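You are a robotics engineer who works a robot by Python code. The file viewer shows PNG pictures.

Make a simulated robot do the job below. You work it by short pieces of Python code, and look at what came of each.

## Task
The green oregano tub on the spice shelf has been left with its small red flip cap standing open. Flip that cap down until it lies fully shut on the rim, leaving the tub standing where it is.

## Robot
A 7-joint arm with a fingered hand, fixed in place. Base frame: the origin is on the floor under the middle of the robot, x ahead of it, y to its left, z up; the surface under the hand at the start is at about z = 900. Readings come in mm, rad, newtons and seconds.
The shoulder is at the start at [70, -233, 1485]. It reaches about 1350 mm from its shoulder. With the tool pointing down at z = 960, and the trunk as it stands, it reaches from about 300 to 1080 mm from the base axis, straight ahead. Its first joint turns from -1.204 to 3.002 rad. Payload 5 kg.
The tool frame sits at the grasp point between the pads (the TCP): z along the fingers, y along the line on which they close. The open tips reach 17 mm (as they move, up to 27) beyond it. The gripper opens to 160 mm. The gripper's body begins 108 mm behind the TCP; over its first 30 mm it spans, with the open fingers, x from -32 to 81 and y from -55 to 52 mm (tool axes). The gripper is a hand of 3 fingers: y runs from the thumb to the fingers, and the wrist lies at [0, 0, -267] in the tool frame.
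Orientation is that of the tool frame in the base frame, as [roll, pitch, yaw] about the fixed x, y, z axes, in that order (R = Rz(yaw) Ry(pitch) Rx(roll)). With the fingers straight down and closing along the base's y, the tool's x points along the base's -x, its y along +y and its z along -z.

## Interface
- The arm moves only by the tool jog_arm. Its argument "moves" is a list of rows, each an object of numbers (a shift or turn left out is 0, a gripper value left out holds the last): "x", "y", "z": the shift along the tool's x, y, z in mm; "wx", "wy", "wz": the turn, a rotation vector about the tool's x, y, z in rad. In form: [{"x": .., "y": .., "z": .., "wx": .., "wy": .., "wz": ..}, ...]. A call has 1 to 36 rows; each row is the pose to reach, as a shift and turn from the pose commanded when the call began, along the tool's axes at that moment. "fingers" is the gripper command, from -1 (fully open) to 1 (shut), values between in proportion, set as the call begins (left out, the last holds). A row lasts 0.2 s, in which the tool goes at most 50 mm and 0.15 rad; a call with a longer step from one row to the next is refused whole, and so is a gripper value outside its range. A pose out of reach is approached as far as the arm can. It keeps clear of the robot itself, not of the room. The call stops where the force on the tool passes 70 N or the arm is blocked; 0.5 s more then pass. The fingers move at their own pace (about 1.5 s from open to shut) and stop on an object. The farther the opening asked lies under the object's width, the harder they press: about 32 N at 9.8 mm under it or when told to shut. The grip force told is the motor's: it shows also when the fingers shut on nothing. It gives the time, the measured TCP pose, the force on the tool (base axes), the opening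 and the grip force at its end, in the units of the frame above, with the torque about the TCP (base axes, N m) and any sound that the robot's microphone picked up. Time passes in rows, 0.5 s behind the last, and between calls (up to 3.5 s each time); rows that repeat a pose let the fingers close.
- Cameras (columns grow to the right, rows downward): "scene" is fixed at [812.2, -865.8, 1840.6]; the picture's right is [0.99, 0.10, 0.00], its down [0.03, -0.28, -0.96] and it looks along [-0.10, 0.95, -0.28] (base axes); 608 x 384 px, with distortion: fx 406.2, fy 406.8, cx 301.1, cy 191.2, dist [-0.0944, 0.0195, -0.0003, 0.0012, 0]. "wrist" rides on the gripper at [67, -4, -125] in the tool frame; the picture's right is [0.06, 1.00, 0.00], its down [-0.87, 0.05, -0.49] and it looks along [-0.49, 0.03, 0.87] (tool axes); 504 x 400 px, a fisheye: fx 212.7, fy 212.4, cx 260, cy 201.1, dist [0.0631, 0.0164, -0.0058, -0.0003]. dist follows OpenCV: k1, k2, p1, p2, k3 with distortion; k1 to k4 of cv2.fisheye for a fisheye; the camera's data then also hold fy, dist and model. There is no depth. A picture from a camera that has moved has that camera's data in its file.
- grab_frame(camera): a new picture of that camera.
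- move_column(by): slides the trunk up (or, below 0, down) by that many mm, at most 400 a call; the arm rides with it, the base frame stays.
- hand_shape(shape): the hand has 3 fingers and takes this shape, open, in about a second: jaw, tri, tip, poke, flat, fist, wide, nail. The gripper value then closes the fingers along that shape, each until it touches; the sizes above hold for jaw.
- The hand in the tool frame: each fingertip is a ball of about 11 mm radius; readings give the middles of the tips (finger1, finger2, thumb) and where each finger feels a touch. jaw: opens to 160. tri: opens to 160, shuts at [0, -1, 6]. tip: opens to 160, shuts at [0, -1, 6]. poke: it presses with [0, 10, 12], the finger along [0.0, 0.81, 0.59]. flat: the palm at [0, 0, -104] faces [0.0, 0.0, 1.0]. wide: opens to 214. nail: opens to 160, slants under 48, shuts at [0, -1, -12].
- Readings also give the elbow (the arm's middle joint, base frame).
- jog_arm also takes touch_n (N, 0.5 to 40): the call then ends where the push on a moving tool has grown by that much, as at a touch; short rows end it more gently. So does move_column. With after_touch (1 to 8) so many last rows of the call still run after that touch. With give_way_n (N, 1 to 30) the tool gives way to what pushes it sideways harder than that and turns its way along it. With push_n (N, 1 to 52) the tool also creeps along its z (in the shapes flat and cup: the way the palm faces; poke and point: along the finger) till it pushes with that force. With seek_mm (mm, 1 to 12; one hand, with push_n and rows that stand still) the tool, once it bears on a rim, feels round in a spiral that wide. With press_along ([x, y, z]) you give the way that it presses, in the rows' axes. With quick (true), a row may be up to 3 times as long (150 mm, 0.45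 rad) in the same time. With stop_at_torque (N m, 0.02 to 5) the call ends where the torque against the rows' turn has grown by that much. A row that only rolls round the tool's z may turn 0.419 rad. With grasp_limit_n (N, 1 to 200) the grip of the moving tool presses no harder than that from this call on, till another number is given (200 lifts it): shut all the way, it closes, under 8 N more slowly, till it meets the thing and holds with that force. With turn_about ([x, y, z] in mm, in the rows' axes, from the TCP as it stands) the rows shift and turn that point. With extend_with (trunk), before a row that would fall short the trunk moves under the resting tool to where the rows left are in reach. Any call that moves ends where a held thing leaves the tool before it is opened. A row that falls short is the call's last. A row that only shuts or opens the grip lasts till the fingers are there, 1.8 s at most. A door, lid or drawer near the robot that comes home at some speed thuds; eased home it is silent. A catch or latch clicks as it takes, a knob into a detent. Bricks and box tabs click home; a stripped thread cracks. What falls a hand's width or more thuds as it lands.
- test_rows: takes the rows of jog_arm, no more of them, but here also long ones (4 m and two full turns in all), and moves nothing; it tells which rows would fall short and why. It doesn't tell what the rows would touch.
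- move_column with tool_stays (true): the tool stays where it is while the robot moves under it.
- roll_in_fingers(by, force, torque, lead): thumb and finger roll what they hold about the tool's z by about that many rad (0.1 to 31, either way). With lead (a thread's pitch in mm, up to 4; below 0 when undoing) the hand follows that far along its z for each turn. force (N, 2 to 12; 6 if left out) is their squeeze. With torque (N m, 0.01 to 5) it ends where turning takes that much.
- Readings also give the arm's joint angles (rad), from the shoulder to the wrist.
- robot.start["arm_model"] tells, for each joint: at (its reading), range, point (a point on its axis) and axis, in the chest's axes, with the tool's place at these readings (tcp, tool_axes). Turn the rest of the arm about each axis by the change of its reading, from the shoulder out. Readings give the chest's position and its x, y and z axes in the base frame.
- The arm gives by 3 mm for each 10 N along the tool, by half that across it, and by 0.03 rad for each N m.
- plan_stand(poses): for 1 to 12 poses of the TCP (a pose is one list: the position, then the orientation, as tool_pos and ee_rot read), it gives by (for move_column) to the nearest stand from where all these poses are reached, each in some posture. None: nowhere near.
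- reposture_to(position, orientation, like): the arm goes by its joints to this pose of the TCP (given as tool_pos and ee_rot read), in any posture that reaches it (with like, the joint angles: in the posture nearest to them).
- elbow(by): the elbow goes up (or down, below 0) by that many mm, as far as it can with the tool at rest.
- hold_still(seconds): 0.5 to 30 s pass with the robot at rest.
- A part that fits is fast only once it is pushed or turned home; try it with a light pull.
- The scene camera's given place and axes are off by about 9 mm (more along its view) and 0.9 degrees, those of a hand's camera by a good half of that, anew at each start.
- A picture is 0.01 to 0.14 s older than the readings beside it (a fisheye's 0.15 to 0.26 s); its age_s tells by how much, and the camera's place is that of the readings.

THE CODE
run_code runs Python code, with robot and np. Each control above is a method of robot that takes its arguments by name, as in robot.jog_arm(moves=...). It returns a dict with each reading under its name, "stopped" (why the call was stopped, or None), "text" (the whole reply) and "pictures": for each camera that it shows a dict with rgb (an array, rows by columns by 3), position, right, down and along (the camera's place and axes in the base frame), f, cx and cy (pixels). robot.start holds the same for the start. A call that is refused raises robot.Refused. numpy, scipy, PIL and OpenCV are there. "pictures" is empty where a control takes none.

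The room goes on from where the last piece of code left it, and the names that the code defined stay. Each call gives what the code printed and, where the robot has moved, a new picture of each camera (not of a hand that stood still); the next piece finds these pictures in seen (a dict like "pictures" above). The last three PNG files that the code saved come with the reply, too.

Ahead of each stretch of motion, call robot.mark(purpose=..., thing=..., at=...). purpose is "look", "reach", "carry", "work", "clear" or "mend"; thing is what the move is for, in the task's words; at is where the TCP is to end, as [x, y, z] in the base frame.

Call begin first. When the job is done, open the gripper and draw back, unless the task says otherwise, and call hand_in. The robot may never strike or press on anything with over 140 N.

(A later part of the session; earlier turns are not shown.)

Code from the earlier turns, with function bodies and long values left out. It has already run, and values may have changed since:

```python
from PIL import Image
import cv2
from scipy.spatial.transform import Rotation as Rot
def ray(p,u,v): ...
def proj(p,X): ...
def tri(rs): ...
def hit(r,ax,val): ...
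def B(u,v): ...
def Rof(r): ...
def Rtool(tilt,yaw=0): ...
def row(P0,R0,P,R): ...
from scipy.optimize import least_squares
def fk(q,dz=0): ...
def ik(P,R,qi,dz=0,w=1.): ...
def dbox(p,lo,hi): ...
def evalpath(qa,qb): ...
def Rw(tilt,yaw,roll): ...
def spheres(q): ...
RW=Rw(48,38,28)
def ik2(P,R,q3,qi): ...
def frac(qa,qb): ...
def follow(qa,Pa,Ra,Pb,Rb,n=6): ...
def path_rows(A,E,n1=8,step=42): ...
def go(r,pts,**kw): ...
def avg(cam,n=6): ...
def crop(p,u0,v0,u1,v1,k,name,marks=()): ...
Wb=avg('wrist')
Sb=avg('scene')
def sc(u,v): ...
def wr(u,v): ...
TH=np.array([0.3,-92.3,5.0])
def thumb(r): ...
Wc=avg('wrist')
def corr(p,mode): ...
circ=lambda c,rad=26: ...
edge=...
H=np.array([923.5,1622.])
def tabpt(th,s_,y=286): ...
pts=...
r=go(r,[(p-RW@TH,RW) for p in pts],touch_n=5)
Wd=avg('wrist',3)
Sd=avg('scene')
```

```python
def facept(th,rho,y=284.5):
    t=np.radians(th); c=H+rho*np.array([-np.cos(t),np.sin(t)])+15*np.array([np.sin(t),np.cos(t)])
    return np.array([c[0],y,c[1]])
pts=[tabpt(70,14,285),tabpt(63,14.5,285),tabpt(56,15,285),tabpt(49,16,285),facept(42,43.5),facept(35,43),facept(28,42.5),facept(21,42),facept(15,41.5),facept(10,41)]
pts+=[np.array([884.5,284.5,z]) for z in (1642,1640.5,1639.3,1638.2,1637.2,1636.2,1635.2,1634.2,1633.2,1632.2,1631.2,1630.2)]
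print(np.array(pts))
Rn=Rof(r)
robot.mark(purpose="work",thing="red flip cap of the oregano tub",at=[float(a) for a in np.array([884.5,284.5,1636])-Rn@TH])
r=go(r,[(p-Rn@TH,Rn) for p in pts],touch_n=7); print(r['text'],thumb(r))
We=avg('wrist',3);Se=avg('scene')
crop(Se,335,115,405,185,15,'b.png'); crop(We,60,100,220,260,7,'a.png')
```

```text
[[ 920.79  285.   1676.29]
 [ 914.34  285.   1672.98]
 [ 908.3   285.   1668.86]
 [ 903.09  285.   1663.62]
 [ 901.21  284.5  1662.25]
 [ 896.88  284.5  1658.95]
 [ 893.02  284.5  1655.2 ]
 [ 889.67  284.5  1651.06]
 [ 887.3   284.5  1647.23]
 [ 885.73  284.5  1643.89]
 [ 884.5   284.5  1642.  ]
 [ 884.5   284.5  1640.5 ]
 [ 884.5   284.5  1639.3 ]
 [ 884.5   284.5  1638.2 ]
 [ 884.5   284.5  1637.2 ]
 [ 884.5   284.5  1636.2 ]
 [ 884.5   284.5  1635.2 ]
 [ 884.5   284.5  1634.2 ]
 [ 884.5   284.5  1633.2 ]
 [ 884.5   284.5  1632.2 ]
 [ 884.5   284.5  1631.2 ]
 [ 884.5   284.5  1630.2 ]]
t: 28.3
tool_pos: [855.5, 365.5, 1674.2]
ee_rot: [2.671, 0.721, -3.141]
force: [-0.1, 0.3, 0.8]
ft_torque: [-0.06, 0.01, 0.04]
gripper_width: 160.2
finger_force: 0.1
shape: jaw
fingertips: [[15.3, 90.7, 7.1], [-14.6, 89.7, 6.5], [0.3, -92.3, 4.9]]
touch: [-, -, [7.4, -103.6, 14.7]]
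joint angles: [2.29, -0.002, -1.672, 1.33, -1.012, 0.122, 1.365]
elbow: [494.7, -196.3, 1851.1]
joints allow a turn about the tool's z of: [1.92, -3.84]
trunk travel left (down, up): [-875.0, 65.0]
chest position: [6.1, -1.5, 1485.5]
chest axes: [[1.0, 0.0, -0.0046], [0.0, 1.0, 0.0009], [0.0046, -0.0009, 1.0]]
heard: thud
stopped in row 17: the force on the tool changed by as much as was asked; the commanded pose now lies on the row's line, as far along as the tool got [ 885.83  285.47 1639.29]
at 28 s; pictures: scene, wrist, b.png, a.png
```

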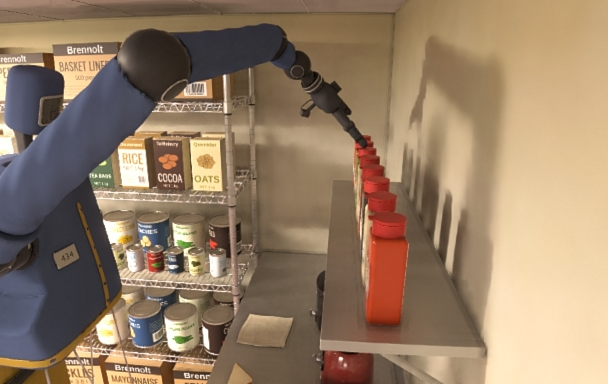

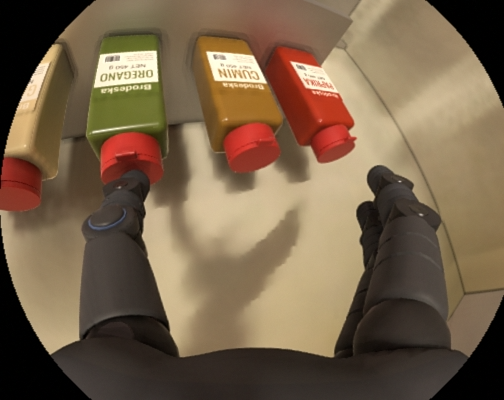

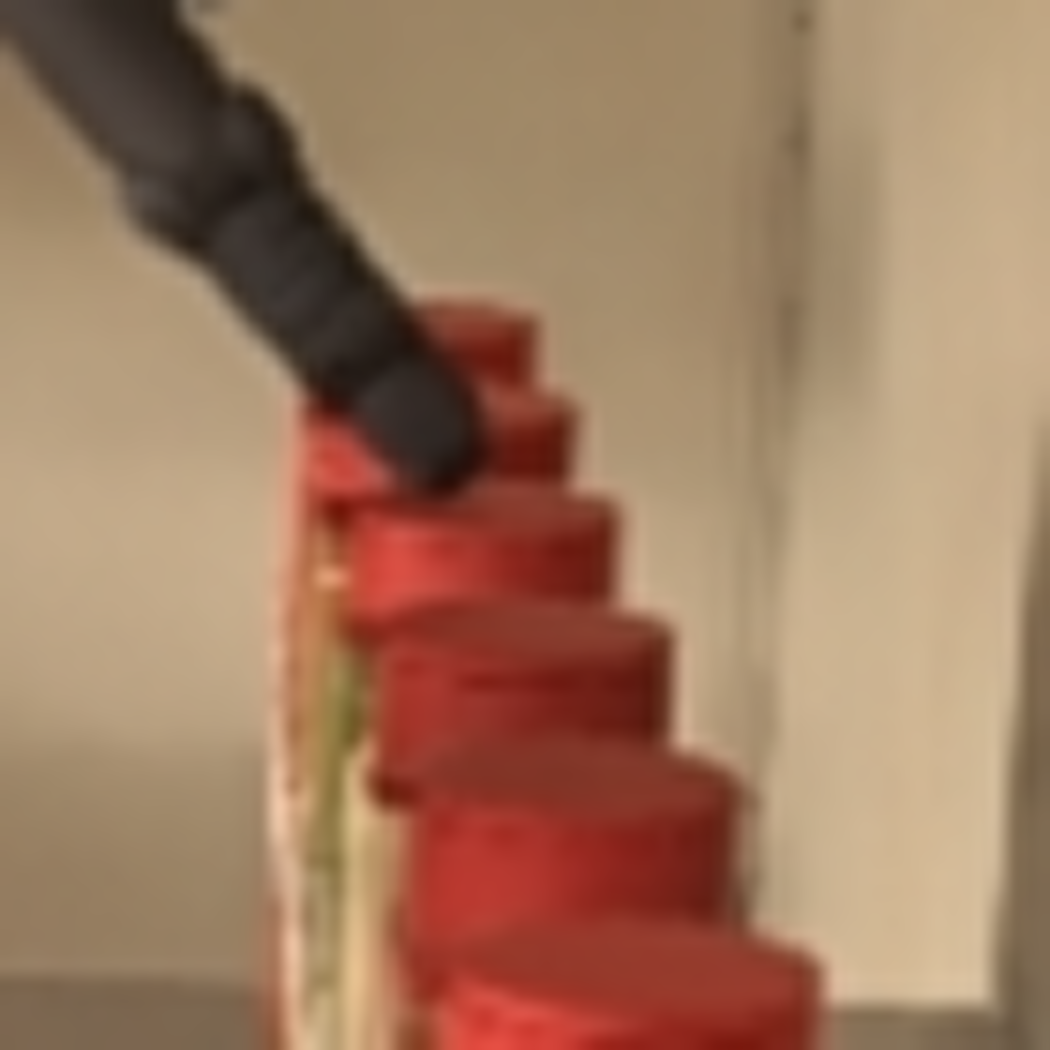

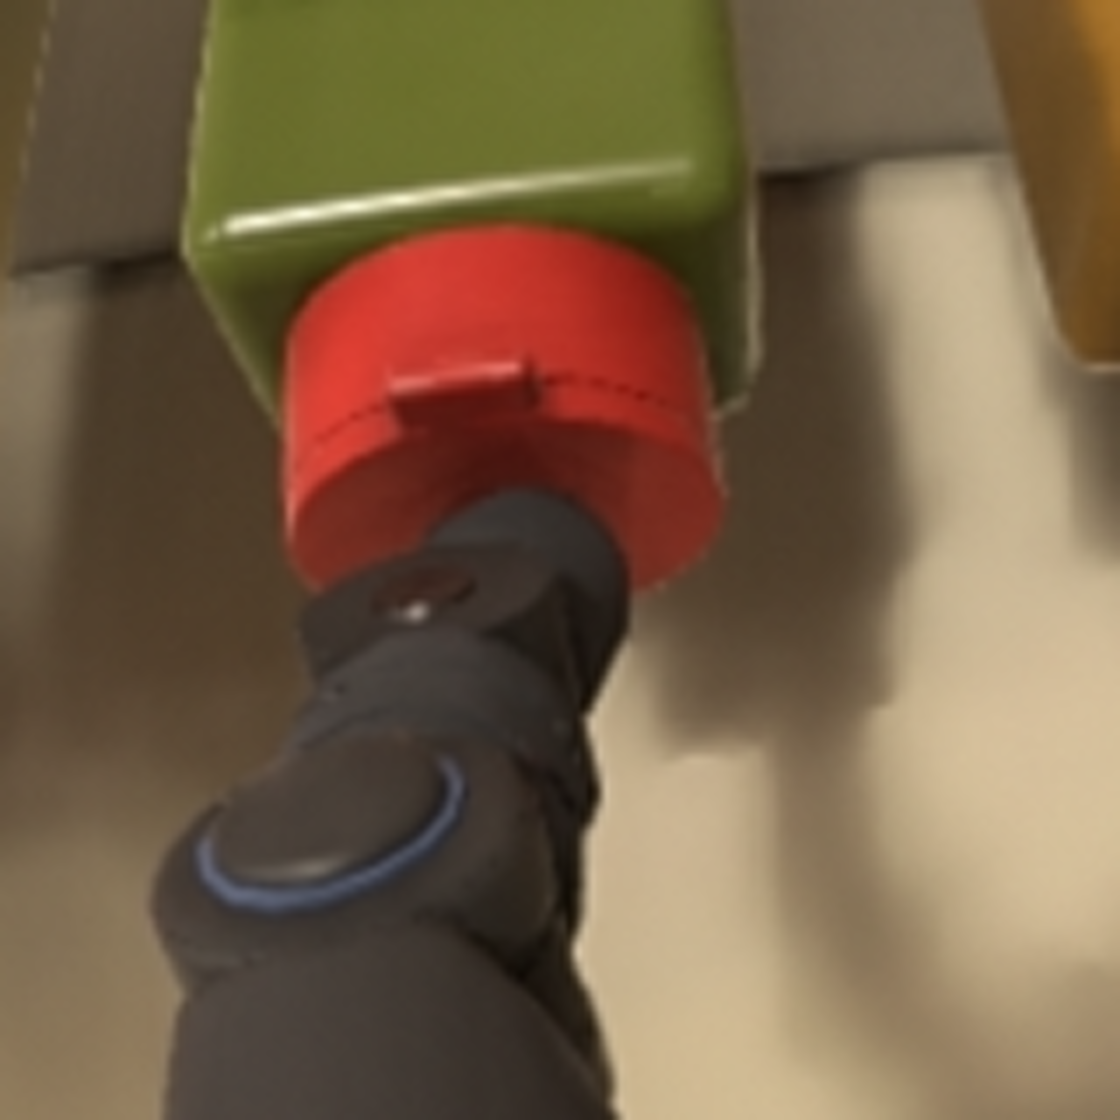

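```python
We=avg('wrist',8)
a=cv2.resize(We['rgb'][125:195,90:175],None,fx=8,fy=8,interpolation=cv2.INTER_CUBIC)
b=cv2.resize(We['rgb'][115:185,210:295],None,fx=8,fy=8,interpolation=cv2.INTER_CUBIC)
c=cv2.resize(We['rgb'][150:220,0:85],None,fx=8,fy=8,interpolation=cv2.INTER_CUBIC)
Image.fromarray(np.hstack([c,a,b])[::-1,::-1]).save('a.png')
```

```text
at 28 s; pictures: none, as the robot has not moved
```

View /workdir/runs/start0/a.png

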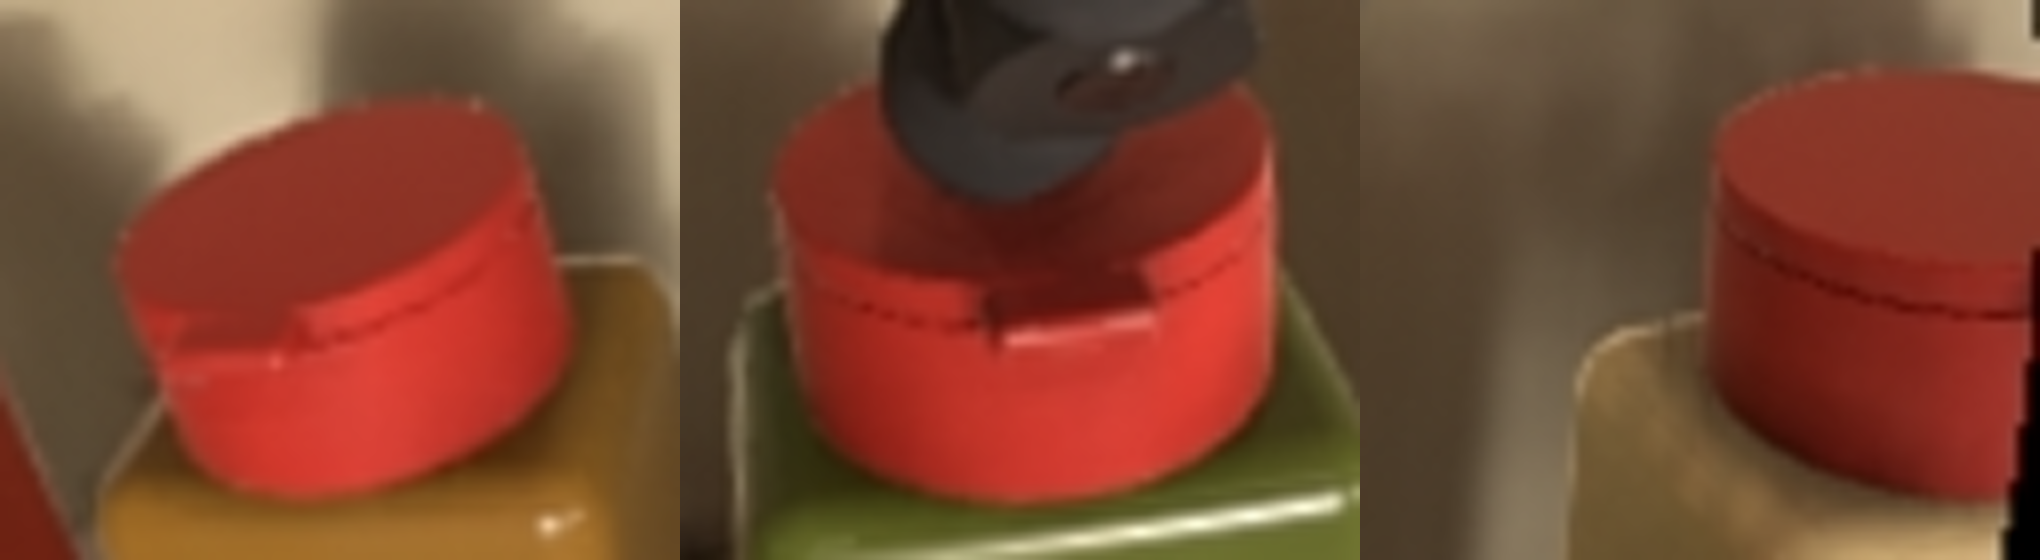

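```python
T=thumb(r);Rn=Rof(r)
pts=[T+np.array(d) for d in((0,0,5),(-3,0,16),(-16,-1,30),(-42,-4,38),(-74,-8,40),(-100,-12,40),(-112,-14,40))]
robot.mark(purpose="clear",thing="oregano tub",at=[float(a) for a in pts[-1]-Rn@TH])
r=go(r,[(p-Rn@TH,Rn) for p in pts],fingers=-1); print(r['text'])
Wf=avg('wrist',8);Sf=avg('scene')
uv=proj(corr(Wf,'rot'),(897,284,1621)).astype(int); print(uv)
im=cv2.resize(Wf['rgb'][uv[1]-100:uv[1]+50,uv[0]-80:uv[0]+130],None,fx=7,fy=7,interpolation=cv2.INTER_CUBIC)
Image.fromarray(im[::-1,::-1]).save('a.png')
f=lambda p:cv2.resize(p['rgb'][120:230,340:410],None,fx=9,fy=9,interpolation=cv2.INTER_CUBIC)
Image.fromarray(np.hstack([f(Sb),f(Sf)])).save('b.png')
```

```text
t: 30.1
tool_pos: [742.5, 351.7, 1714.7]
ee_rot: [2.657, 0.723, 3.132]
force: [0.0, 0.3, -0.1]
ft_torque: [0.02, 0.0, 0.02]
gripper_width: 160.2
finger_force: 0.1
shape: jaw
fingertips: [[15.3, 90.7, 7.1], [-14.6, 89.7, 6.5], [0.3, -92.3, 4.9]]
joint angles: [2.381, 0.059, -1.574, 1.531, -1.098, 0.117, 1.525]
elbow: [458.0, -229.5, 1893.1]
joints allow a turn about the tool's z of: [1.571, -5.061]
trunk travel left (down, up): [-875.0, 65.0]
chest position: [5.7, -2.0, 1485.0]
chest axes: [[1.0, 0.0, -0.0039], [0.0, 1.0, 0.0011], [0.0039, -0.0011, 1.0]]
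[152 180]
at 30 s; pictures: scene, wrist, a.png, b.png
```

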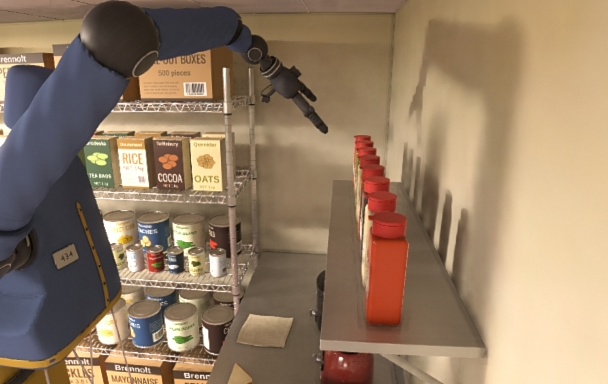

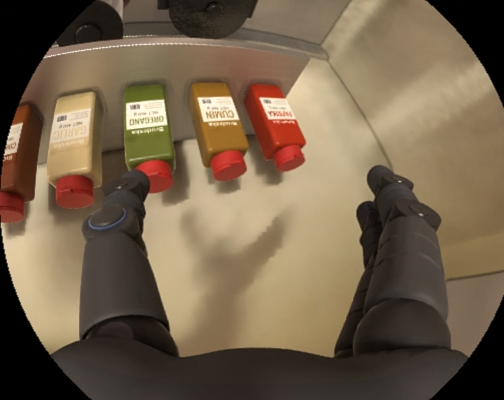

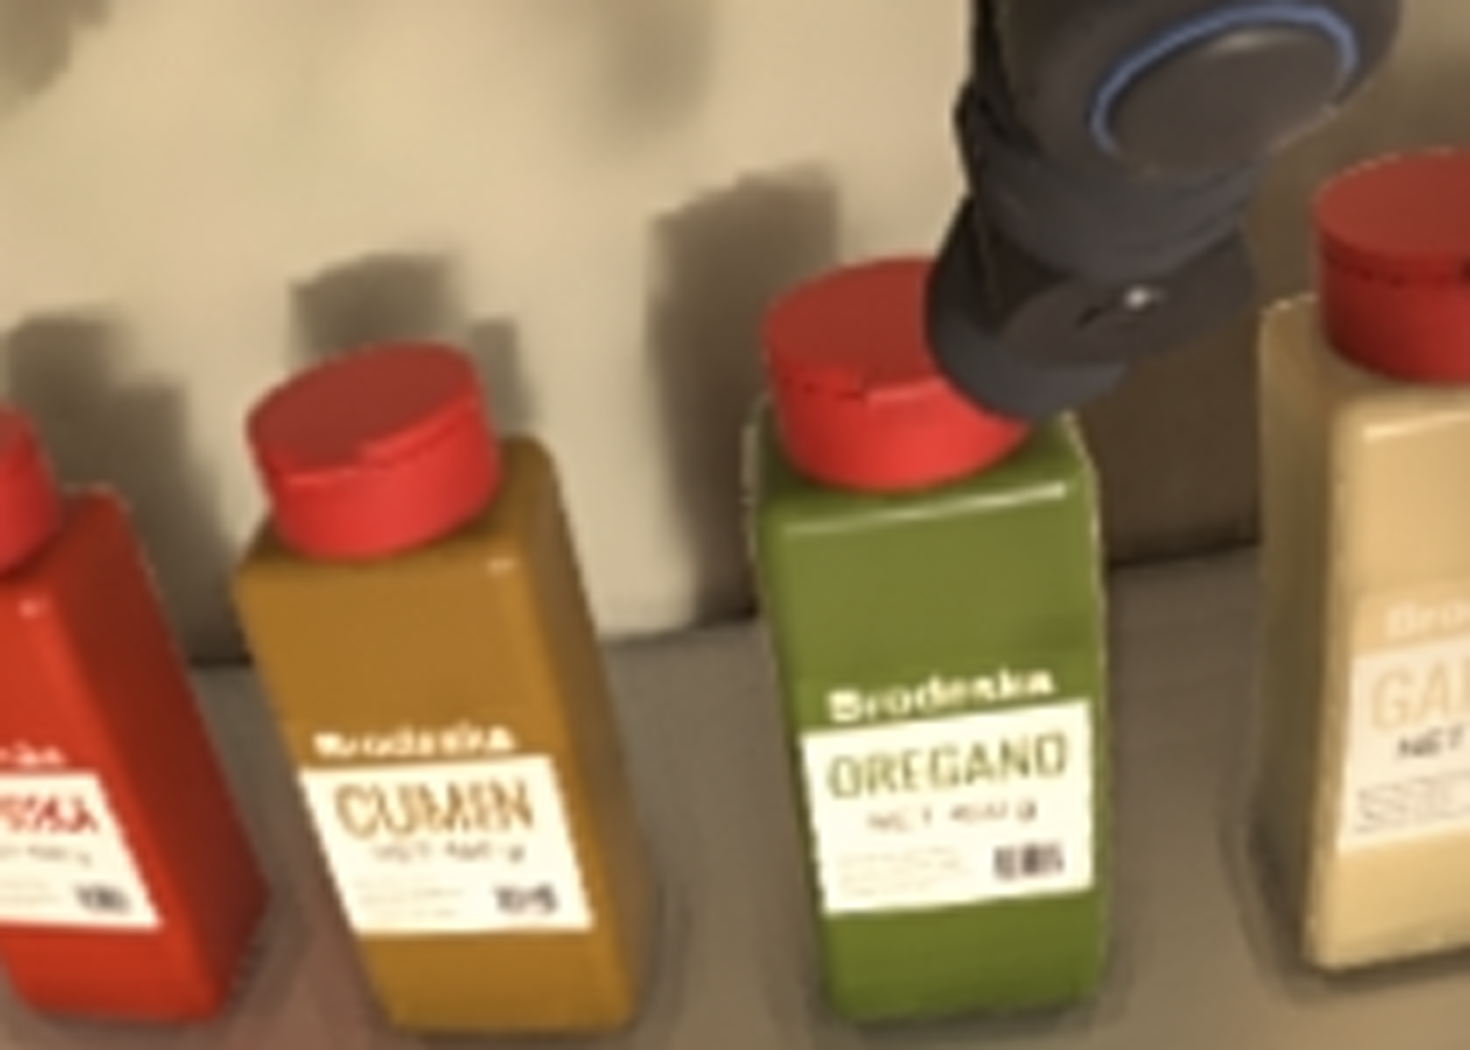

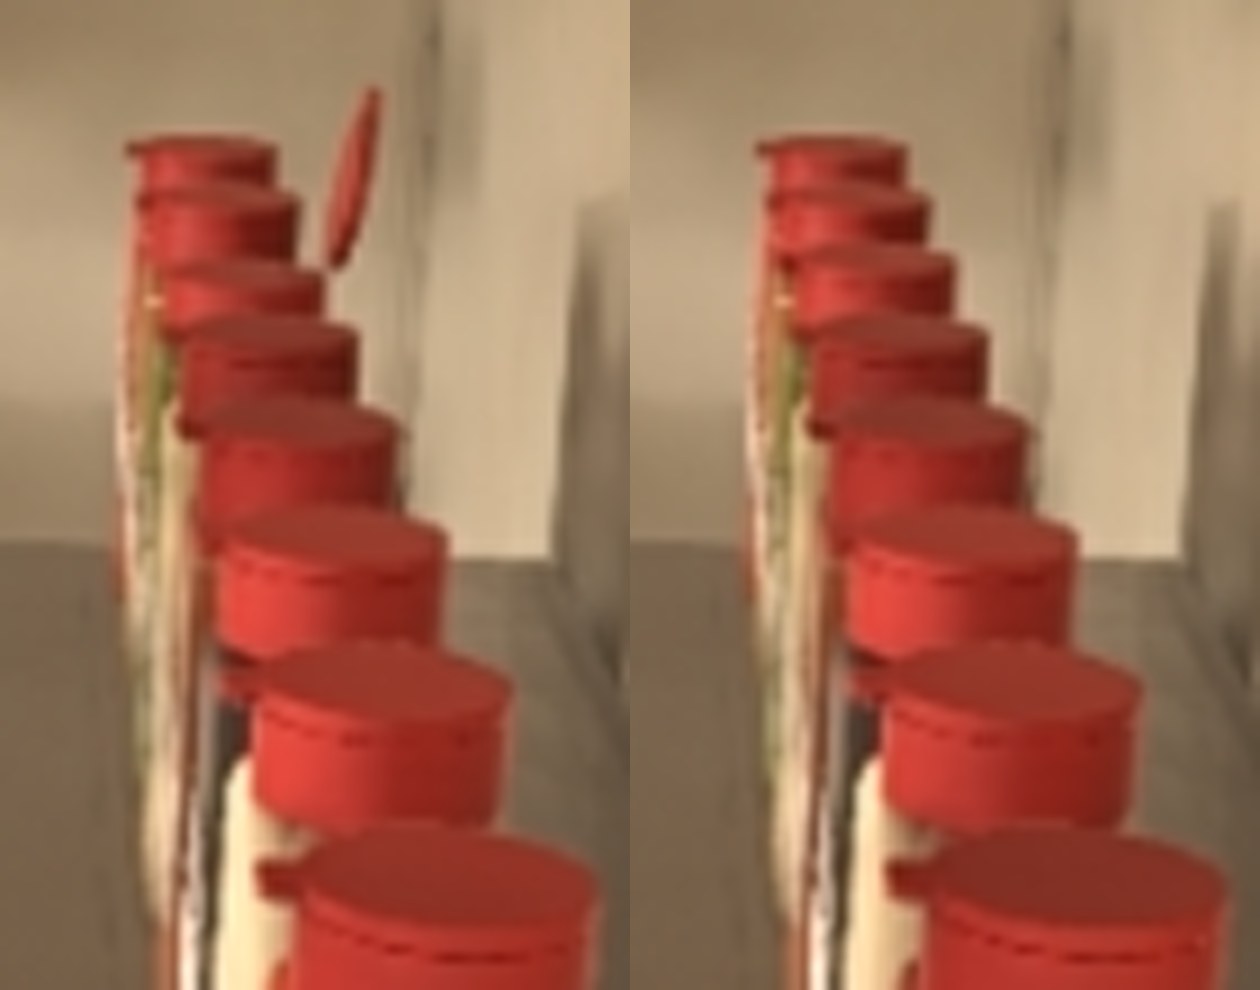

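Request:
hand_in()

```text
Handed in.
```

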